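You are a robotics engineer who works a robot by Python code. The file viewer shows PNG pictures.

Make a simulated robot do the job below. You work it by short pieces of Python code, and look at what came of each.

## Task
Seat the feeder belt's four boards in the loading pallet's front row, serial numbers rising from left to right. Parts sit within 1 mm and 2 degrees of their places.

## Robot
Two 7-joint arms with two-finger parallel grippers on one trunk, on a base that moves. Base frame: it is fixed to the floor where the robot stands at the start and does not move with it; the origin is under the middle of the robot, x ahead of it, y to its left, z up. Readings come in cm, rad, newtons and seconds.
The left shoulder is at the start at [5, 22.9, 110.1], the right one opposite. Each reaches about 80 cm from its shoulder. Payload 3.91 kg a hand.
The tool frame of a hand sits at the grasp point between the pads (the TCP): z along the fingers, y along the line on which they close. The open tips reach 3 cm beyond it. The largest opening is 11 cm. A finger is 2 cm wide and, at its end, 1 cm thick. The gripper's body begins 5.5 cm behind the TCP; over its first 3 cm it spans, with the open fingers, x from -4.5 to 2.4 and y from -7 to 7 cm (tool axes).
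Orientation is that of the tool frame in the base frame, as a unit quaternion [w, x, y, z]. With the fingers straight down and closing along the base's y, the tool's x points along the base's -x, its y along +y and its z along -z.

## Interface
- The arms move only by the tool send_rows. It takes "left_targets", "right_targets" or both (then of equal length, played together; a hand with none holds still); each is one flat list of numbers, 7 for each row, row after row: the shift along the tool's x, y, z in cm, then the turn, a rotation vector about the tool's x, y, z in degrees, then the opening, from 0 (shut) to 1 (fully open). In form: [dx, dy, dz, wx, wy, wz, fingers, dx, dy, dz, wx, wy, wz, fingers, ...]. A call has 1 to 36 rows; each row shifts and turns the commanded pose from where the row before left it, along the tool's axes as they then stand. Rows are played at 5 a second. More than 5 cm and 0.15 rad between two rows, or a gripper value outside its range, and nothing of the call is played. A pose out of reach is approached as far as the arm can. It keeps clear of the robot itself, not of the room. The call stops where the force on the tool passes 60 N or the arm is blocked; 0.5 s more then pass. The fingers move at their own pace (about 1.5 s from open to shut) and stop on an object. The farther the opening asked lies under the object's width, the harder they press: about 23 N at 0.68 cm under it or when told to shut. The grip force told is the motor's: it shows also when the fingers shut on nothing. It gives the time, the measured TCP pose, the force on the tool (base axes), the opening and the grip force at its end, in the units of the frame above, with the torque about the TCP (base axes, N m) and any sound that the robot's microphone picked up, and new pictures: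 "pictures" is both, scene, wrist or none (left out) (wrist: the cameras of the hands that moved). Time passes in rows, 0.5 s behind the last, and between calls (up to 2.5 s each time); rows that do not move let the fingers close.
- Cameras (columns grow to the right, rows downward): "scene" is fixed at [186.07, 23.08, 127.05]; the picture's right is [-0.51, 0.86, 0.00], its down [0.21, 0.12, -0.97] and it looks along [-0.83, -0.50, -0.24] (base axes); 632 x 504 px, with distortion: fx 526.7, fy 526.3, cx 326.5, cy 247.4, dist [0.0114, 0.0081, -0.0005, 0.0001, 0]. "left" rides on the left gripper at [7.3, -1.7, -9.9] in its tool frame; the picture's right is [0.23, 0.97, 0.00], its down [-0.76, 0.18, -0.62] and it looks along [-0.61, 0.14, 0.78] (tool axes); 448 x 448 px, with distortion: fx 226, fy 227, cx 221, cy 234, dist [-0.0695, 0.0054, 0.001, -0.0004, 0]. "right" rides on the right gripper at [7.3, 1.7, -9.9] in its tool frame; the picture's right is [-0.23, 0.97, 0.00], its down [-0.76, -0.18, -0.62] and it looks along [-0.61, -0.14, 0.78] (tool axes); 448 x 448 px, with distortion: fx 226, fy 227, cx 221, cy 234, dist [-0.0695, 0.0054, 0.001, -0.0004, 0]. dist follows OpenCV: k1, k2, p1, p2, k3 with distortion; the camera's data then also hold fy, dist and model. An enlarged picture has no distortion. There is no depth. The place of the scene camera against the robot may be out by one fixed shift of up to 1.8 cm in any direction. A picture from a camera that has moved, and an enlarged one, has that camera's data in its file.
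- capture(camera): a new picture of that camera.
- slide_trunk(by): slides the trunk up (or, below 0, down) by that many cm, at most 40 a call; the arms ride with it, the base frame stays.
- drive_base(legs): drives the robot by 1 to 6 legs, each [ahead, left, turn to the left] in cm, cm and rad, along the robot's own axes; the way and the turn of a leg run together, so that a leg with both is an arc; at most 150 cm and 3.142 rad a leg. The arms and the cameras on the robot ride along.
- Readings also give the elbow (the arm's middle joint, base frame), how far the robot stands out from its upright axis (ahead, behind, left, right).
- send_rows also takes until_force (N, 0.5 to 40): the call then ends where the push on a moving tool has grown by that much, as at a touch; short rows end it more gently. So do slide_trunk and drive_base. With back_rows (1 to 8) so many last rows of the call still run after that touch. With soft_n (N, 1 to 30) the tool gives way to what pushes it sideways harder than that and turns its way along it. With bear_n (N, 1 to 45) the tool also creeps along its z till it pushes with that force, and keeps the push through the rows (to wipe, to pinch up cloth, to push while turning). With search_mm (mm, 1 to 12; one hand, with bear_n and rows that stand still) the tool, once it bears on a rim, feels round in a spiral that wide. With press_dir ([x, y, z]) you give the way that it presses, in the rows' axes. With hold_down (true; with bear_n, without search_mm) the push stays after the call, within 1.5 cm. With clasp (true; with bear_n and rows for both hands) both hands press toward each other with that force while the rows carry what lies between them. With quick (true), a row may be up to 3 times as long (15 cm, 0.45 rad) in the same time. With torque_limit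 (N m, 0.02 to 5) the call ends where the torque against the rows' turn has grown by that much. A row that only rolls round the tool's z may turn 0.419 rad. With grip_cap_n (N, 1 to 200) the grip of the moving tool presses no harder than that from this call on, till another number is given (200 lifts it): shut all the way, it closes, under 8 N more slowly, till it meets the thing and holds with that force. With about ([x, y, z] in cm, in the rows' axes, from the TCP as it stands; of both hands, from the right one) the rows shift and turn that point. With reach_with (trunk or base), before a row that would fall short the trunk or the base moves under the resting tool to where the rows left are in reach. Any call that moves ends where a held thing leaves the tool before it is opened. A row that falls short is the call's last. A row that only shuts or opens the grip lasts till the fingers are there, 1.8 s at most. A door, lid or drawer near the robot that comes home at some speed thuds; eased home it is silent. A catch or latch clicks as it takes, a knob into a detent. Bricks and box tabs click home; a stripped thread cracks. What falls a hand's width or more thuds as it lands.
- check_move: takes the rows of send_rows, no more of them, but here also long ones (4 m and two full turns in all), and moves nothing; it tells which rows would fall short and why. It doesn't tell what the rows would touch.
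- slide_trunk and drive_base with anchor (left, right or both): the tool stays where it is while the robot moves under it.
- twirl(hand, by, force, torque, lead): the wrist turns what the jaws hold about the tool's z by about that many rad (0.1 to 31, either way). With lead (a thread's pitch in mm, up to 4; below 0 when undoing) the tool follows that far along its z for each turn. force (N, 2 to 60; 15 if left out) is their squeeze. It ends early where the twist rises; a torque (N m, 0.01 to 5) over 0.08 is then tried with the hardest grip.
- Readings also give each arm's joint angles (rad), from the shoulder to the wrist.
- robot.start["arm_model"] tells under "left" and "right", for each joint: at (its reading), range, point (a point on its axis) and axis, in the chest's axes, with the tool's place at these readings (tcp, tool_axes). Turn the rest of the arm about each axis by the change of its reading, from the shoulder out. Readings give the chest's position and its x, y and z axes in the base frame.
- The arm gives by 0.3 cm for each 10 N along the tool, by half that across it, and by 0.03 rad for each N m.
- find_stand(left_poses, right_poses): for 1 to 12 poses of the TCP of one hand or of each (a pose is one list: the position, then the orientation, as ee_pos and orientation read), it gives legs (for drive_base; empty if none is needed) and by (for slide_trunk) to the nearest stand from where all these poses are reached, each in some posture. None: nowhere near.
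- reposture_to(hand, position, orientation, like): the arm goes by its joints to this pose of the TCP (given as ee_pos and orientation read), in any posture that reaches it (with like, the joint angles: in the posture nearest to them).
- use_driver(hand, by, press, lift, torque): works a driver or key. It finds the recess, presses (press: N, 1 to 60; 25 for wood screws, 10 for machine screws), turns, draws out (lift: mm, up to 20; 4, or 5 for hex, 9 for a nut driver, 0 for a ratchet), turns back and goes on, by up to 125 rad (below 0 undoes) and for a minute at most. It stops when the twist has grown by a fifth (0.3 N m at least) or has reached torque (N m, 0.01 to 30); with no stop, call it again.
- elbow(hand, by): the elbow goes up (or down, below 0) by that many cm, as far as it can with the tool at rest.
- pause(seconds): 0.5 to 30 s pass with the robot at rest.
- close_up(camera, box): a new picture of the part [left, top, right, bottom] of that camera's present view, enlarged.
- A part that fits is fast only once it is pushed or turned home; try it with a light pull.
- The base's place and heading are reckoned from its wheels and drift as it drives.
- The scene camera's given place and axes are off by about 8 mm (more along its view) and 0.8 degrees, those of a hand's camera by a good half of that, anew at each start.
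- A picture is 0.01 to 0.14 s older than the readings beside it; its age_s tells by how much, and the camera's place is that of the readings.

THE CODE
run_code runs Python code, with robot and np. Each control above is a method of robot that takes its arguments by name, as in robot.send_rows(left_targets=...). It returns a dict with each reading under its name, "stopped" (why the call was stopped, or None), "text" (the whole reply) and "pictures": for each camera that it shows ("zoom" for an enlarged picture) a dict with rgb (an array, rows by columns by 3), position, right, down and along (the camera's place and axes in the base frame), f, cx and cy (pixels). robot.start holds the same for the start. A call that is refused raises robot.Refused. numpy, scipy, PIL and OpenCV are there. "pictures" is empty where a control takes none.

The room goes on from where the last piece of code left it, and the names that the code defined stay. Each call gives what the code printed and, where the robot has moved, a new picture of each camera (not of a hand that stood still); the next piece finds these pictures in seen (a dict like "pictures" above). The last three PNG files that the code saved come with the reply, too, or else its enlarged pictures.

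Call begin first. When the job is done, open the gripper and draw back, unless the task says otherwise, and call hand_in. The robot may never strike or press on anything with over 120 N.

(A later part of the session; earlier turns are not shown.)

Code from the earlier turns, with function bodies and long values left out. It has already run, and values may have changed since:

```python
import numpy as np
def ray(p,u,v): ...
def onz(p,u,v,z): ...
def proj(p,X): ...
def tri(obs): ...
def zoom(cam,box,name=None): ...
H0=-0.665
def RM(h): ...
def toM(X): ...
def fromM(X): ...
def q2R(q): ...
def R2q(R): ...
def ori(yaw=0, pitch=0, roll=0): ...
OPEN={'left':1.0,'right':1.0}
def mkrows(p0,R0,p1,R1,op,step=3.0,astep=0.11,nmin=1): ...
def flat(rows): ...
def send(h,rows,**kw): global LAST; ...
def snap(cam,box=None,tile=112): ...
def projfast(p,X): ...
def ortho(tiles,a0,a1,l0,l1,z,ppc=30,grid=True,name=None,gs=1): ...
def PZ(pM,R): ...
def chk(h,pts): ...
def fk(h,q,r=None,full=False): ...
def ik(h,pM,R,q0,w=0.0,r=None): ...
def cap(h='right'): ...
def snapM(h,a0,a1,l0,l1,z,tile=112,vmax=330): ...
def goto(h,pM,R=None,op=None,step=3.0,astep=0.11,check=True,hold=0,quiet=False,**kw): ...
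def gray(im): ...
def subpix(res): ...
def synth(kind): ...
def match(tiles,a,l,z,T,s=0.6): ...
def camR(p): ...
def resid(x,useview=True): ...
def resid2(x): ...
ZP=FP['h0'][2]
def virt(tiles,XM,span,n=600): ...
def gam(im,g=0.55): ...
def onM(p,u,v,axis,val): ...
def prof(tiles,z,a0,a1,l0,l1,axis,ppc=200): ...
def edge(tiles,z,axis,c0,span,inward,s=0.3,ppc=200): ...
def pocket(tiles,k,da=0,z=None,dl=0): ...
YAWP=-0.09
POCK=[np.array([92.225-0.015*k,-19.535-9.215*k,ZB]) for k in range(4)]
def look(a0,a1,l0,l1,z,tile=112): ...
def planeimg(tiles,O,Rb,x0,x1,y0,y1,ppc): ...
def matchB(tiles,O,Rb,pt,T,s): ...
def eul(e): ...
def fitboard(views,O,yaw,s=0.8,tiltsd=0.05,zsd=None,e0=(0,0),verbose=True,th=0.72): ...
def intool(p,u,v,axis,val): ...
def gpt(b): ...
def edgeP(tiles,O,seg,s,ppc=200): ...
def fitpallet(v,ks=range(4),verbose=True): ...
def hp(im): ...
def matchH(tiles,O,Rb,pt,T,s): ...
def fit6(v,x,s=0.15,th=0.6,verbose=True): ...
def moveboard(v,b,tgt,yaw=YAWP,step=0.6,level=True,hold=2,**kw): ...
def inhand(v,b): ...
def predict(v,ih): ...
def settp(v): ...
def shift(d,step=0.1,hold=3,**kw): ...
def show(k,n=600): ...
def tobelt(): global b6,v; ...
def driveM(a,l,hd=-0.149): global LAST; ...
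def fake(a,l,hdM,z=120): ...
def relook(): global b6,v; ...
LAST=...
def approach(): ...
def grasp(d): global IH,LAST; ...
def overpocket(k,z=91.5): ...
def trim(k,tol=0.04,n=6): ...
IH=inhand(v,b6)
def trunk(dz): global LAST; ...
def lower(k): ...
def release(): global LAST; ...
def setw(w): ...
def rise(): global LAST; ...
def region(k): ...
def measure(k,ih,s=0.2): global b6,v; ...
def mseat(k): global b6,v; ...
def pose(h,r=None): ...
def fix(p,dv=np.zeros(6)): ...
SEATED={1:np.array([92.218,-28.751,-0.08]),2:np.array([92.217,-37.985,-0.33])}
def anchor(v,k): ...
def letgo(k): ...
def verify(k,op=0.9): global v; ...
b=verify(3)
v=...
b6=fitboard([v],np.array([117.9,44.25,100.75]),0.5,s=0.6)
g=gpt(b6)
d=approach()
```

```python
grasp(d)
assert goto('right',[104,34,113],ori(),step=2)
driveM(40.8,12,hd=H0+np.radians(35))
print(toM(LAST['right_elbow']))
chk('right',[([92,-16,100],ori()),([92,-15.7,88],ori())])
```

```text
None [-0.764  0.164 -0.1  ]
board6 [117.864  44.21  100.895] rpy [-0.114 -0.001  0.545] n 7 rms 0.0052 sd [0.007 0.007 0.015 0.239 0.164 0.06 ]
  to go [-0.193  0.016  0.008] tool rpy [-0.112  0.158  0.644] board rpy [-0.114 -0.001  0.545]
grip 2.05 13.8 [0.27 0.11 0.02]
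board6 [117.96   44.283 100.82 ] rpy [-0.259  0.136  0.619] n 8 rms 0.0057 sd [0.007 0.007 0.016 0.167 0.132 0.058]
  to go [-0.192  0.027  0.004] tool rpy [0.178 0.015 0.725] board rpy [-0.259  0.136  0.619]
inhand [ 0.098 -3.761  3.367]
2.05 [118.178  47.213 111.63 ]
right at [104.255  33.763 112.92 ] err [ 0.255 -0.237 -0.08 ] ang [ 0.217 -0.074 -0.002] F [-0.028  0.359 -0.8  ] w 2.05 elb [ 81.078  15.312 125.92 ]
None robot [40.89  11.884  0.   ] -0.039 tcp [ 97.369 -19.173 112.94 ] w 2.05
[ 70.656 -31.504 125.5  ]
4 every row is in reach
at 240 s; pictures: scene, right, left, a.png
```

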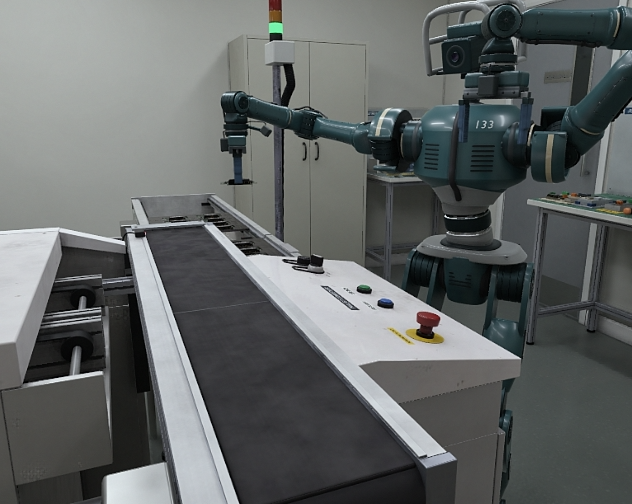

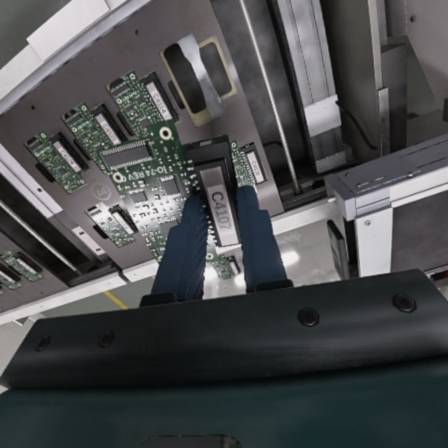

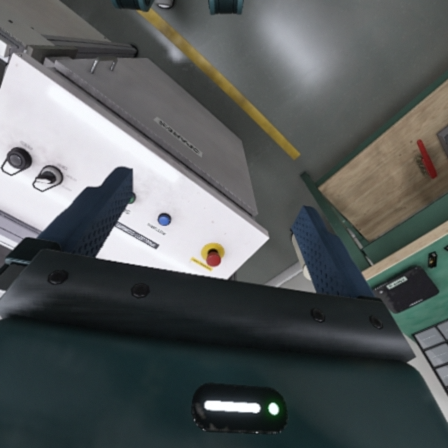

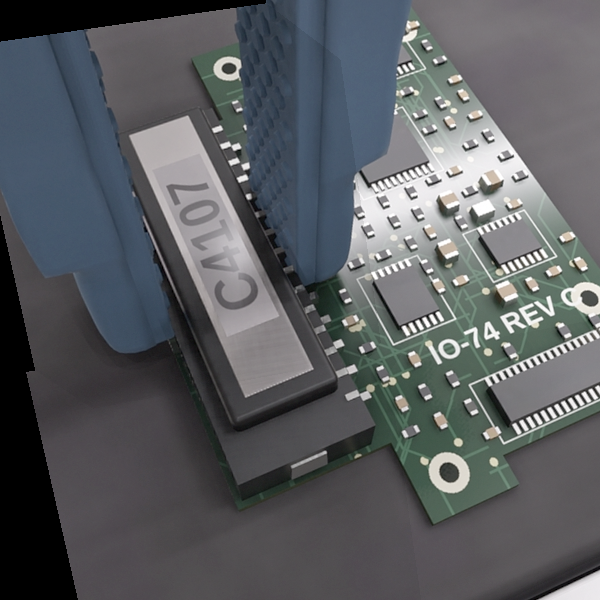

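```python
k=0
assert goto('right',[93,-16,102],ori(),step=2)
assert overpocket(0,92.5)
v=look(85,99,-41,-13.5,ZP);anchor(v,1)
measure(0,IH)
_=ortho(v['ft'],84,100,-42,-12,ZP,30,name='a.png')
```

```text
right at [ 93.069 -15.997 101.76 ] err [ 0.069  0.003 -0.24 ] ang [0.037 0.108 0.106] F [ 0.298  0.106 -0.7  ] w 2.05 elb [ 67.995 -32.536 127.09 ]
right at [ 92.221 -15.817  92.65 ] err [-0.108 -0.043  0.15 ] ang [0.037 0.108 0.088] F [-0.055  0.719  0.   ] w 2.05 elb [ 70.45  -31.729 125.62 ]
board [ 91.763 -29.179  84.842] rpy [-0.01  -0.006 -0.679] m [0.93, 0.91, 0.83, 0.84] rms 0.0028
board [ 91.761 -29.174  84.848] rpy [-0.01  -0.003 -0.684] m [0.93, 0.91, 0.83, 0.84] rms 0.0027
pallet fit: n 45 inliers [9, 19, 13] rms 0.0064 dv [-0.05  -0.065  0.095] [0.002 0.079 0.019]
board6 [ 92.573 -18.995  89.284] rpy [-0.348  0.195  0.631] n 8 rms 0.0066 sd [0.007 0.007 0.016 0.174 0.135 0.059]
  off target [0.348 0.54  4.56 ] yaw 0.72  inhand [ 0.088 -3.763  3.374]
at 243 s; pictures: scene, right, a.png
```

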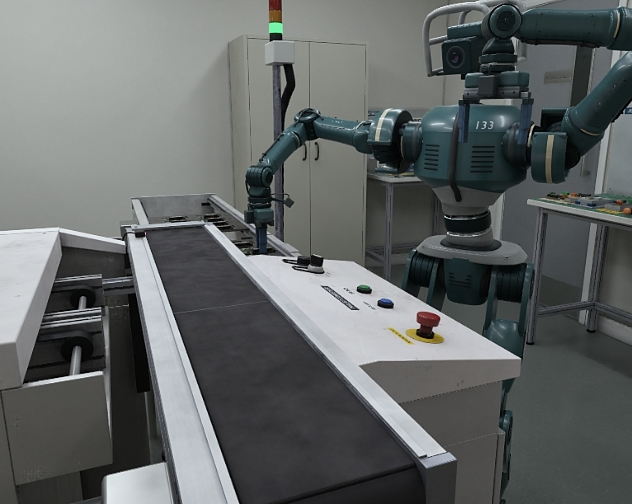

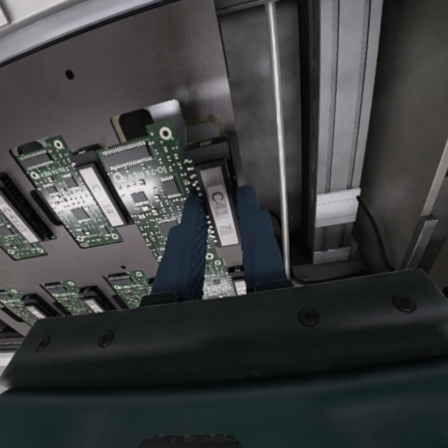

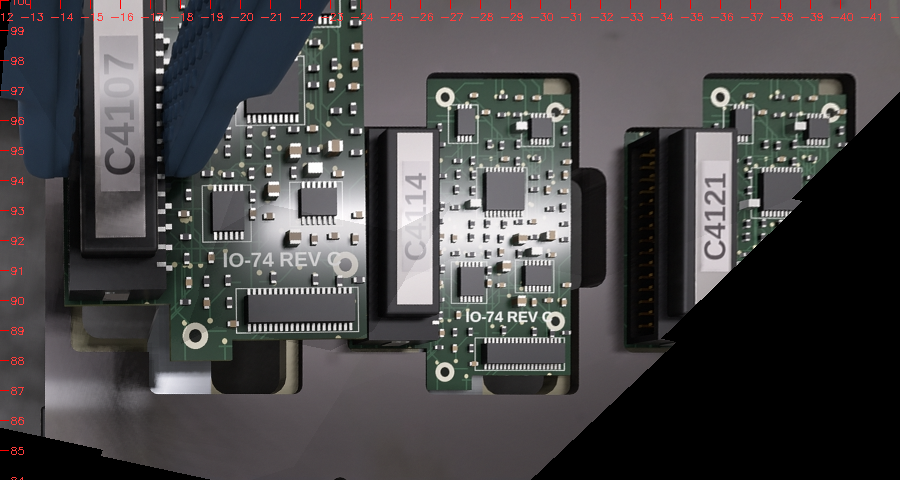

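```python
moveboard(v,b6,POCK[0]+[0,0,2.5],level=False,step=0.5,hold=3)
measure(0,IH)
e=b6[:3]-POCK[0]
shift([-e[0],-e[1],0.9-e[2]],step=0.5,until_force=4);measure(0,IH)
print(trim(0,tol=0.035));show(0,500)
```

```text
F [ 0.147  0.039 -0.53 ] w 2.05 tcp [ 91.503 -17.025  90.69 ]
pallet fit: n 45 inliers [7, 19, 11] rms 0.0037 dv [-0.025 -0.028 -0.13 ] [-0.037  0.187 -0.048]
board6 [ 92.075 -19.554  87.247] rpy [-0.334  0.221 -0.355] n 8 rms 0.0068 sd [0.007 0.007 0.016 0.179 0.138 0.059]
  off target [-0.15  -0.019  2.523] yaw -0.26  inhand [ 0.088 -3.763  3.375]
F [-0.356  0.178 -0.49 ] w 2.05 tcp [ 91.654 -16.958  89.15 ]
pallet fit: n 41 inliers [10, 16, 9] rms 0.0044 dv [ 0.134 -0.092 -0.037] [ 0.031  0.108 -0.062]
board6 [ 92.237 -19.563  85.676] rpy [-0.319  0.208 -0.367] n 8 rms 0.0061 sd [0.007 0.007 0.016 0.173 0.135 0.058]
  off target [ 0.012 -0.028  0.952] yaw -0.28  inhand [ 0.088 -3.763  3.374]
True
at 247 s; pictures: scene, right, a.png
```

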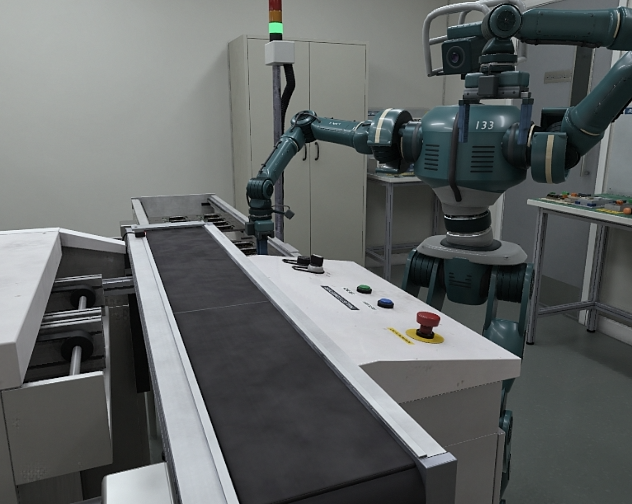

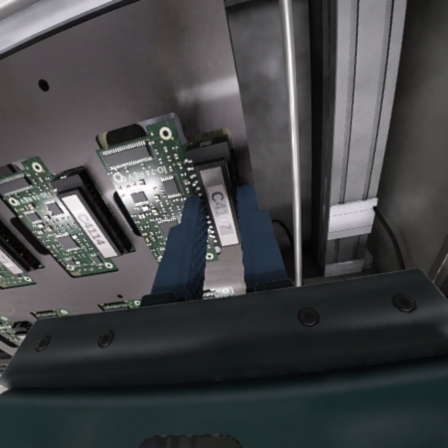

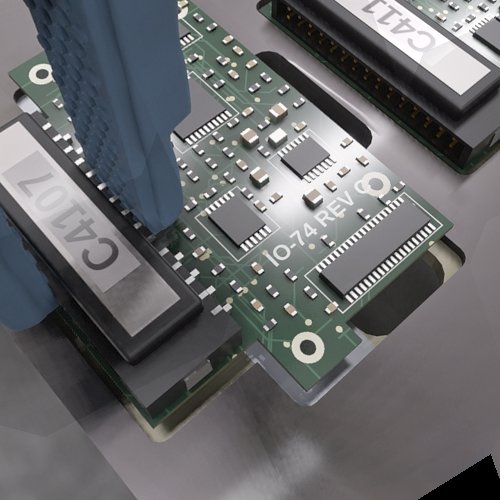

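```python
TR=[0];lower(0)
```

```text
trunk -0.532 None F [-0.063  0.129 -0.13 ]
pallet fit: n 41 inliers [8, 15, 8] rms 0.0038 dv [ 0.128 -0.068 -0.226] [-0.009  0.112 -0.067]
board6 [ 92.262 -19.554  85.183] rpy [-0.363  0.205 -0.356] n 8 rms 0.0056 sd [0.007 0.007 0.016 0.168 0.133 0.059]
  off target [ 0.037 -0.019  0.459] yaw -0.27  inhand [ 0.088 -3.762  3.374]
trunk -0.429 None F [-0.239  0.029 -0.25 ]
pallet fit: n 41 inliers [14, 15, 7] rms 0.0041 dv [ 0.138 -0.05   0.005] [ 0.051  0.147 -0.011]
board6 [ 92.258 -19.54   84.758] rpy [-0.362  0.221 -0.366] n 8 rms 0.0059 sd [0.007 0.007 0.016 0.171 0.134 0.058]
  off target [ 0.033 -0.005  0.034] yaw -0.28  inhand [ 0.088 -3.761  3.374]
at 250 s; pictures: scene, right, left, a.png
```

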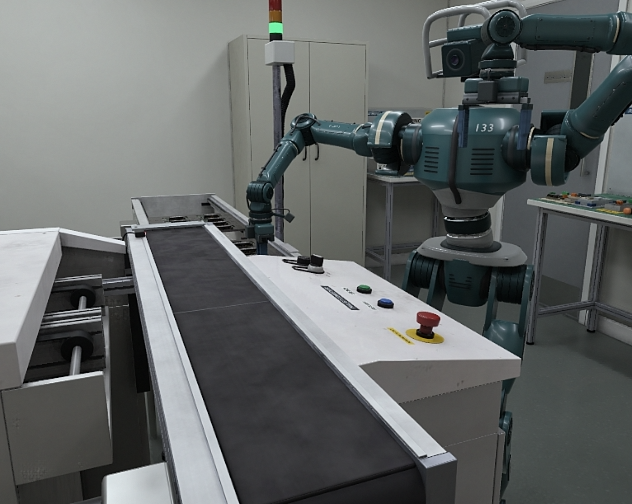

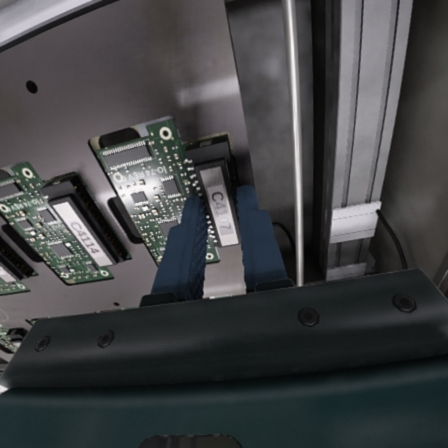

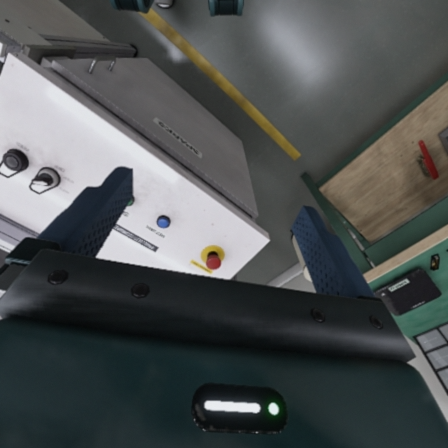

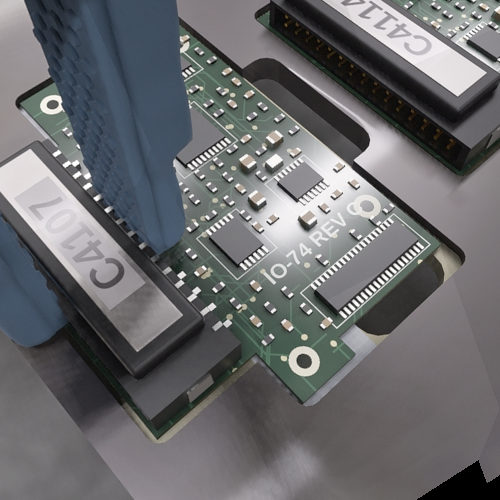

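```python
t=letgo(0)
if np.abs(b6[:2]-POCK[0][:2]).max()<0.055:
    rise();b=verify(0);SEATED[0]=b[[0,1,5]]
```

```text
trunk -0.06 None F [ 0.29 -0.37  2.4 ]
6 2.02 7.7 [ 0.286 -0.348  2.72 ]
2 2.09 3.3 [ 0.31  -0.201  2.55 ]
3.19 [-0.184  0.008  0.82 ]
board off [ 0.075 -0.034 -0.008] rpy [-0.255 -0.115 -0.218] | flat fit [ 0.069 -0.027] | tool off [ 0.243 -0.008 -0.09 ] yaw -0.22 w 3.19
at 255 s; pictures: scene, right, a.png
```

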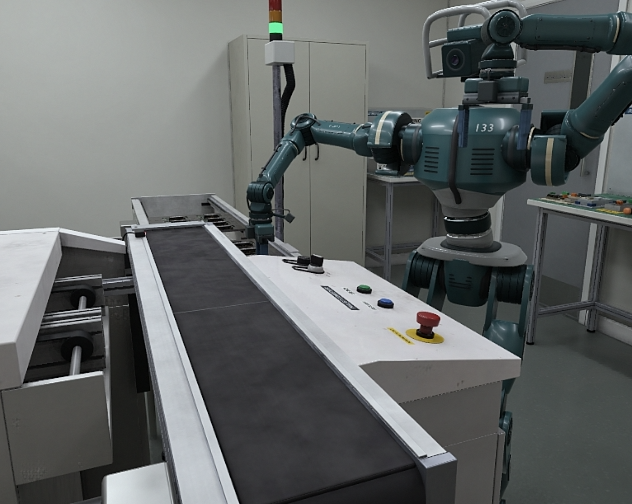

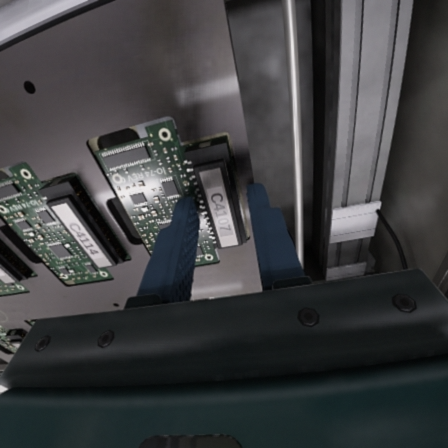

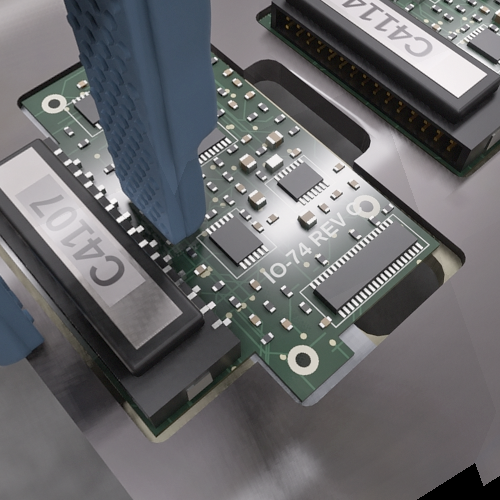

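```python
trunk(0.12)
OPEN['right']=0.0
r=send('right',[[0,0,0,0,0,0,0.0]]*6,grip_cap_n=12);print(r['right_width'],r['right_gripper_force'],toM(r['right_mean force']))
t=mseat(0);IH=inhand(v,b6)
trunk(0.1);measure(0,IH)
print(trim(0,tol=0.03));show(0,500)
```

```text
trunk 0.12 None F [-0.075 -0.212 -0.01 ]
2.03 11.5 [ 0.11  -0.092 -0.03 ]
board off [0.067 0.015 0.009] rpy [-0.131  0.028 -0.299] | flat fit [0.072 0.02 ] | tool off [ 0.249 -0.001  0.017] yaw -0.23 w 2.03
trunk 0.1 None F [0.028 0.175 0.02 ]
pallet fit: n 40 inliers [14, 15, 7] rms 0.0041 dv [ 0.127 -0.112  0.064] [ 0.067  0.103 -0.049]
board6 [ 92.296 -19.518  84.824] rpy [-0.19   0.026 -0.39 ] n 8 rms 0.0064 sd [0.007 0.007 0.016 0.171 0.135 0.059]
  off target [0.071 0.017 0.1  ] yaw -0.3  inhand [ 0.063 -3.762  3.402]
F [-0.306 -0.113 -0.18 ] w 2.03 tcp [ 91.644 -16.864  88.22 ]
pallet fit: n 40 inliers [14, 13, 7] rms 0.0041 dv [ 0.131 -0.112  0.065] [ 0.079  0.1   -0.049]
board6 [ 92.293 -19.515  84.822] rpy [-0.187  0.047 -0.385] n 8 rms 0.0059 sd [0.007 0.007 0.016 0.17  0.134 0.059]
  off target [0.068 0.02  0.098] yaw -0.29  inhand [ 0.064 -3.762  3.401]
F [ 0.074  0.084 -0.04 ] w 2.03 tcp [ 91.632 -16.962  88.24 ]
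pallet fit: n 41 inliers [15, 15, 7] rms 0.0042 dv [ 0.053 -0.118  0.002] [-0.099  0.046 -0.1  ]
board6 [ 92.255 -19.619  84.802] rpy [-0.175  0.015 -0.397] n 8 rms 0.0060 sd [0.007 0.007 0.016 0.172 0.135 0.058]
  off target [ 0.03  -0.084  0.078] yaw -0.31  inhand [ 0.063 -3.761  3.401]
F [-0.072 -0.006 -0.28 ] w 2.03 tcp [ 91.665 -16.809  88.55 ]
pallet fit: n 41 inliers [15, 13, 7] rms 0.0041 dv [0.164 0.009 0.045] [ 0.022  0.065 -0.044]
board6 [ 92.296 -19.522  84.899] rpy [-0.131  0.037 -0.388] n 8 rms 0.0069 sd [0.007 0.007 0.016 0.177 0.137 0.058]
  off target [0.071 0.013 0.175] yaw -0.3  inhand [ 0.065 -3.76   3.399]
F [-0.205  0.132 -0.1  ] w 2.03 tcp [ 91.607 -16.817  88.22 ]
pallet fit: n 42 inliers [15, 15, 7] rms 0.0051 dv [ 0.059 -0.055 -0.076] [ 0.022  0.103 -0.005]
board6 [ 92.124 -19.443  84.881] rpy [-0.161  0.002 -0.385] n 8 rms 0.0068 sd [0.007 0.007 0.016 0.175 0.136 0.057]
  off target [-0.101  0.092  0.157] yaw -0.29  inhand [ 0.063 -3.762  3.403]
F [-0.274 -0.088 -0.1  ] w 2.03 tcp [ 91.449 -16.94   88.21 ]
pallet fit: n 43 inliers [15, 15, 8] rms 0.0038 dv [ 0.119 -0.14  -0.015] [-0.052  0.105 -0.09 ]
board6 [ 92.154 -19.596  84.842] rpy [-0.164  0.009 -0.388] n 8 rms 0.0058 sd [0.008 0.007 0.016 0.172 0.135 0.058]
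  off target [-0.071 -0.061  0.118] yaw -0.3  inhand [ 0.064 -3.76   3.401]
F [ 0.151  0.067 -0.03 ] w 2.03 tcp [ 91.536 -16.986  88.25 ]
pallet fit: n 42 inliers [14, 15, 7] rms 0.0043 dv [ 0.17  -0.024 -0.012] [-0.047  0.148 -0.049]
board6 [ 92.179 -19.522  84.777] rpy [-0.152  0.038 -0.378] n 8 rms 0.0062 sd [0.007 0.007 0.016 0.175 0.136 0.058]
  off target [-0.046  0.013  0.053] yaw -0.29  inhand [ 0.063 -3.761  3.402]
False
at 266 s; pictures: scene, right, a.png
```

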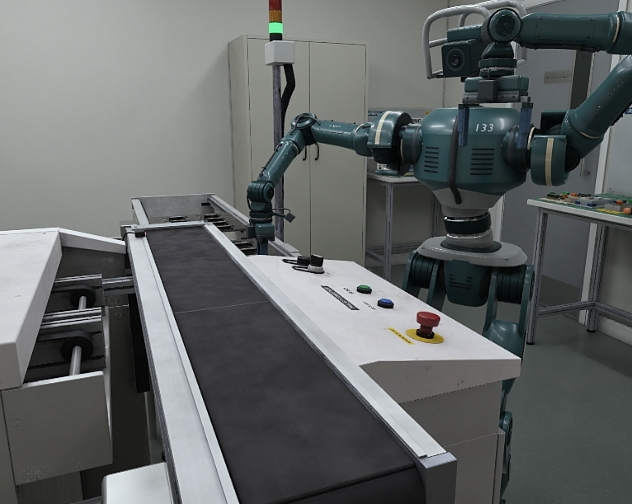

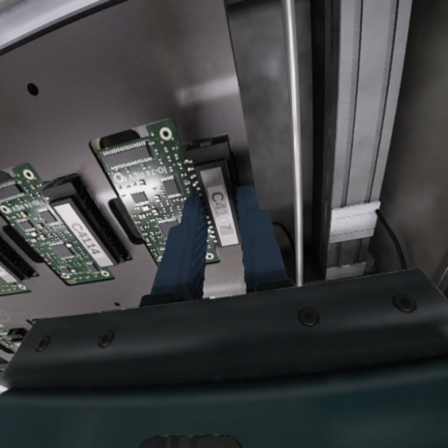

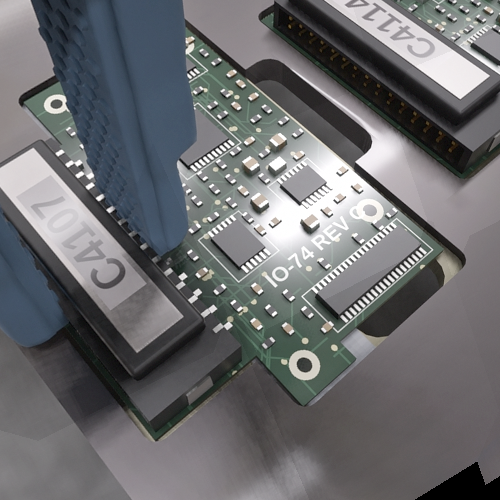

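```python
t=letgo(0)
if np.abs(b6[:2]-POCK[0][:2]).max()<0.055:
    rise();b=verify(0);SEATED[0]=b[[0,1,5]]
```

```text
trunk -0.06 None F [-0.279 -0.13  -0.13 ]
6 2.05 7.0 [ 0.012 -0.372  0.35 ]
2 2.08 3.0 [-0.092  0.296  0.28 ]
3.18 [-0.001 -0.128  0.03 ]
board off [-0.026  0.012 -0.009] rpy [-0.276 -0.098 -0.269] | flat fit [-0.033  0.019] | tool off [0.147 0.003 0.013] yaw -0.23 w 3.18
pallet fit: n 64 inliers [22, 19, 20] rms 0.0042 dv [ 0.088 -0.085 -0.071] [-0.101  0.175 -0.005]
board6 [ 92.187 -19.512  84.747] rpy [-0.338  0.355 -0.409] n 11 rms 0.0040 sd [0.003 0.003 0.02  0.221 0.192 0.032]
  seated: off target [-0.038  0.023  0.023] rpy [-0.338  0.355 -0.319]
at 274 s; pictures: scene, right, left, a.png
```

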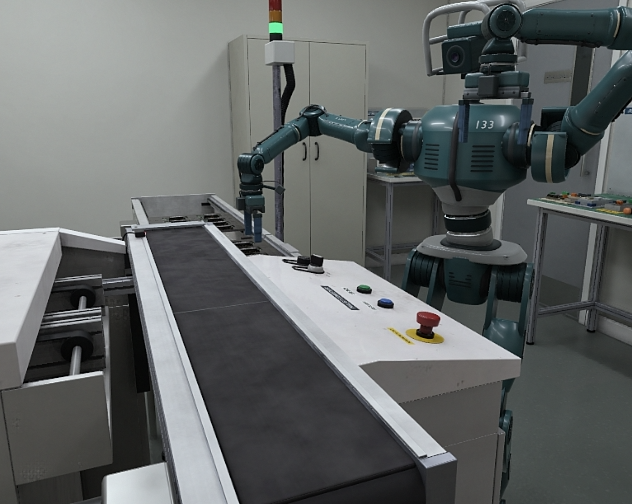

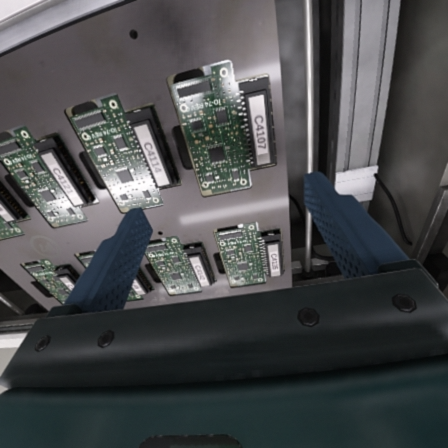

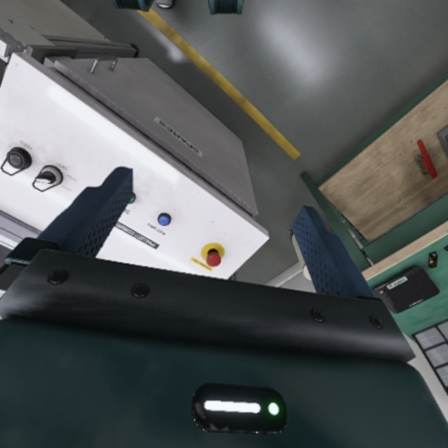

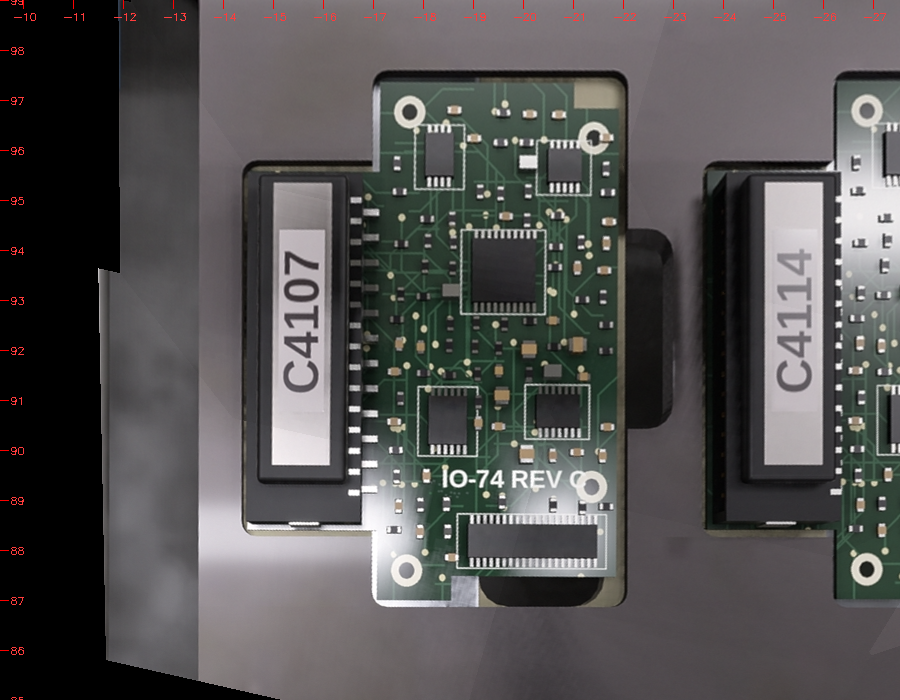

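```python
assert goto('right',[96,-31,104],ori(),op=1.0,hold=3)
LAST=robot.pause(seconds=5)
v=look(85,113,-51,-13.5,ZP);fitpallet(v);settp(v)
for k in range(4):
    b=fit6(v,np.r_[POCK[k],0,0,YAWP],s=0.2,th=0.55,verbose=False);print('front',k,'off mm',10*(b[:3]-POCK[k]),'rpy',b[3:]-[0,0,YAWP])
for k in range(4):
    try:
        O=POCK[k]+[14.847,-0.02,0];b=fit6(v,np.r_[O,0,0,YAWP],s=0.2,th=0.55,verbose=False);print('back',k,'off mm',10*(b[:3]-O),'rpy',b[3:]-[0,0,YAWP])
    except Exception as e: print('back',k,'hidden')
_=ortho(v['ft'],84,115,-53,-12,ZP,27,name='a.png',gs=2)
```

```text
right at [ 95.883 -31.135 103.87 ] err [-0.117 -0.135 -0.13 ] ang [0.    0.    0.094] F [ 0.011 -0.5   -0.2  ] w 11.02 elb [ 64.973 -33.025 128.1  ]
pallet fit: n 91 inliers [15, 19, 21, 22] rms 0.0081 dv [ 0.011 -0.059 -0.064] [-0.018  0.099 -0.031]
front 0 off mm [-0.404  0.377 -0.061] rpy [ 0.075  0.076 -0.249]
front 1 off mm [ 0.078 -0.023  0.207] rpy [-0.092  0.36   0.086]
front 2 off mm [ 0.192 -0.326 -0.077] rpy [-0.789 -0.015 -0.203]
front 3 off mm [-0.258 -0.125 -0.451] rpy [-0.278 -0.282  0.202]
back 0 off mm [-0.208 -0.198  0.658] rpy [-0.164  0.243  0.084]
back 1 off mm [-0.03  -0.131  0.335] rpy [-0.23   0.083 -0.007]
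back 2 off mm [-0.23  -0.061  0.686] rpy [-0.359  0.2   -0.08 ]
back 3 off mm [ 0.9   -0.96  -1.094] rpy [-0.115 -0.369  0.164]
at 281 s; pictures: scene, right, a.png
```

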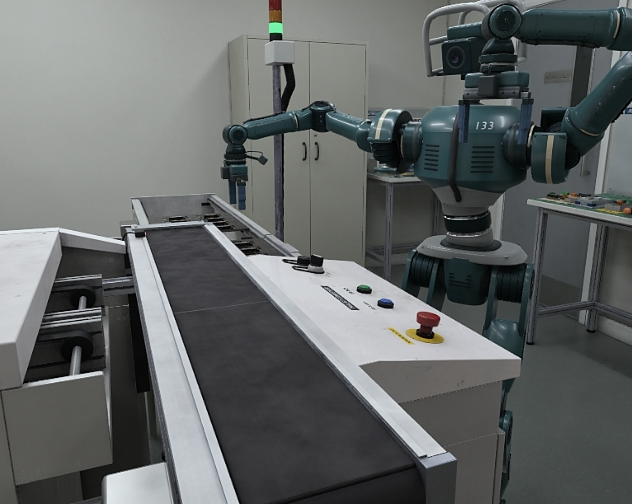

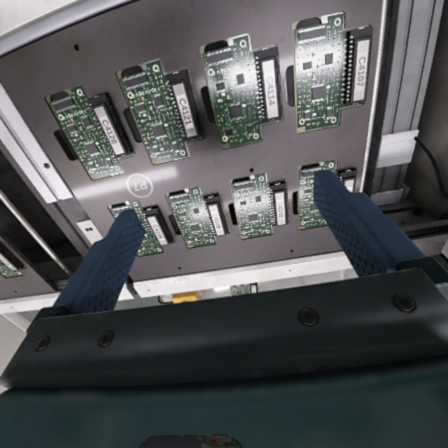

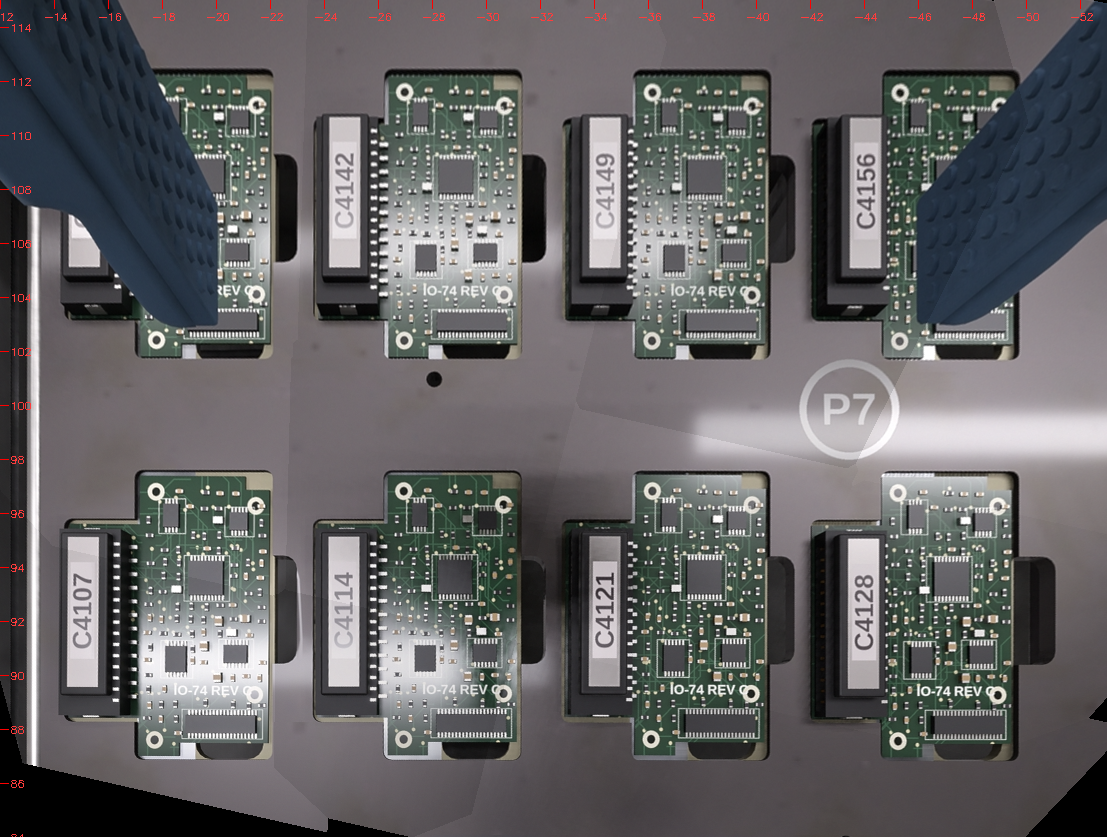

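```python
goto('right',[92,-22,116],ori(),op=1.0,hold=2)
_=ortho([fix(cap())],82,116,-54,-10,ZP,18,name='a.png',gs=4)
```

```text
right at [ 91.761 -21.822 115.89 ] err [-0.239  0.178 -0.11 ] ang [-0.326  0.109 -0.376] F [-0.089  0.438  0.5  ] w 11.02 elb [ 63.253 -33.052 130.48 ]
at 282 s; pictures: scene, right, a.png
```

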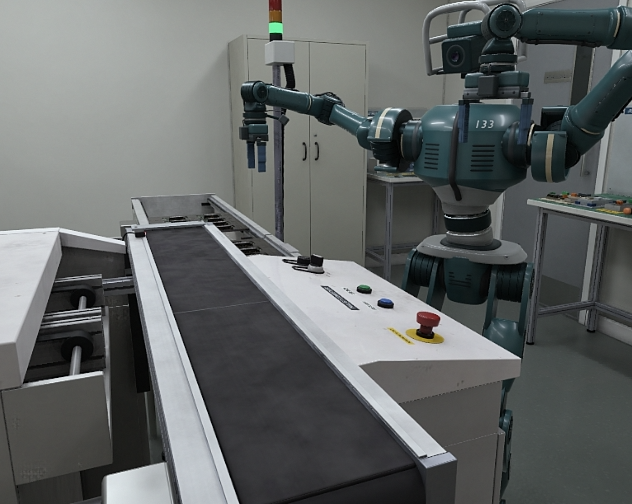

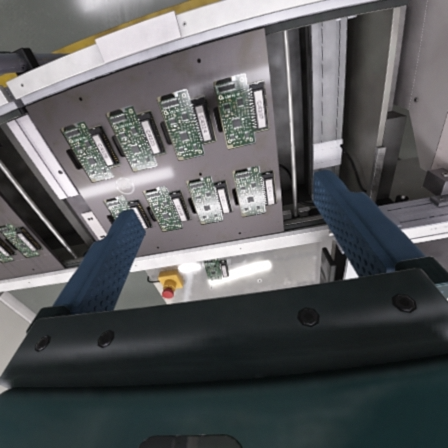

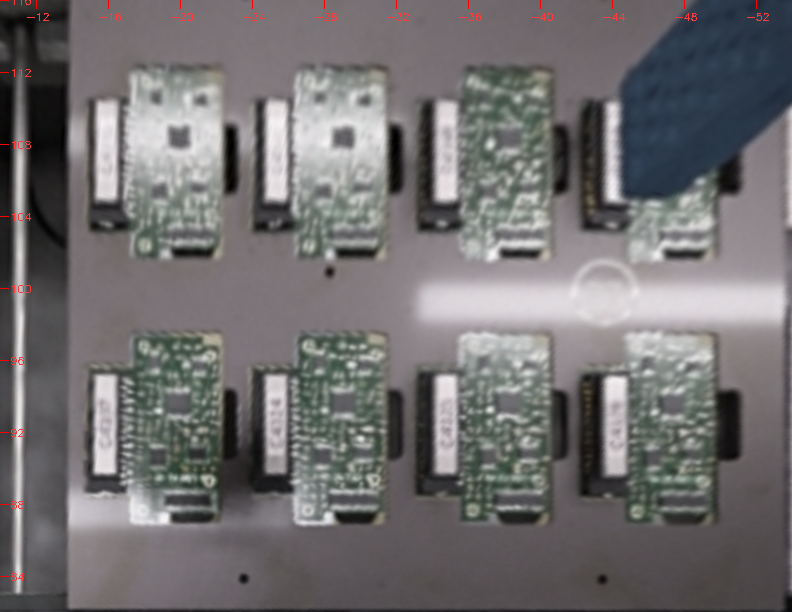

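Request:
hand_in()

```text
Handed in.
```

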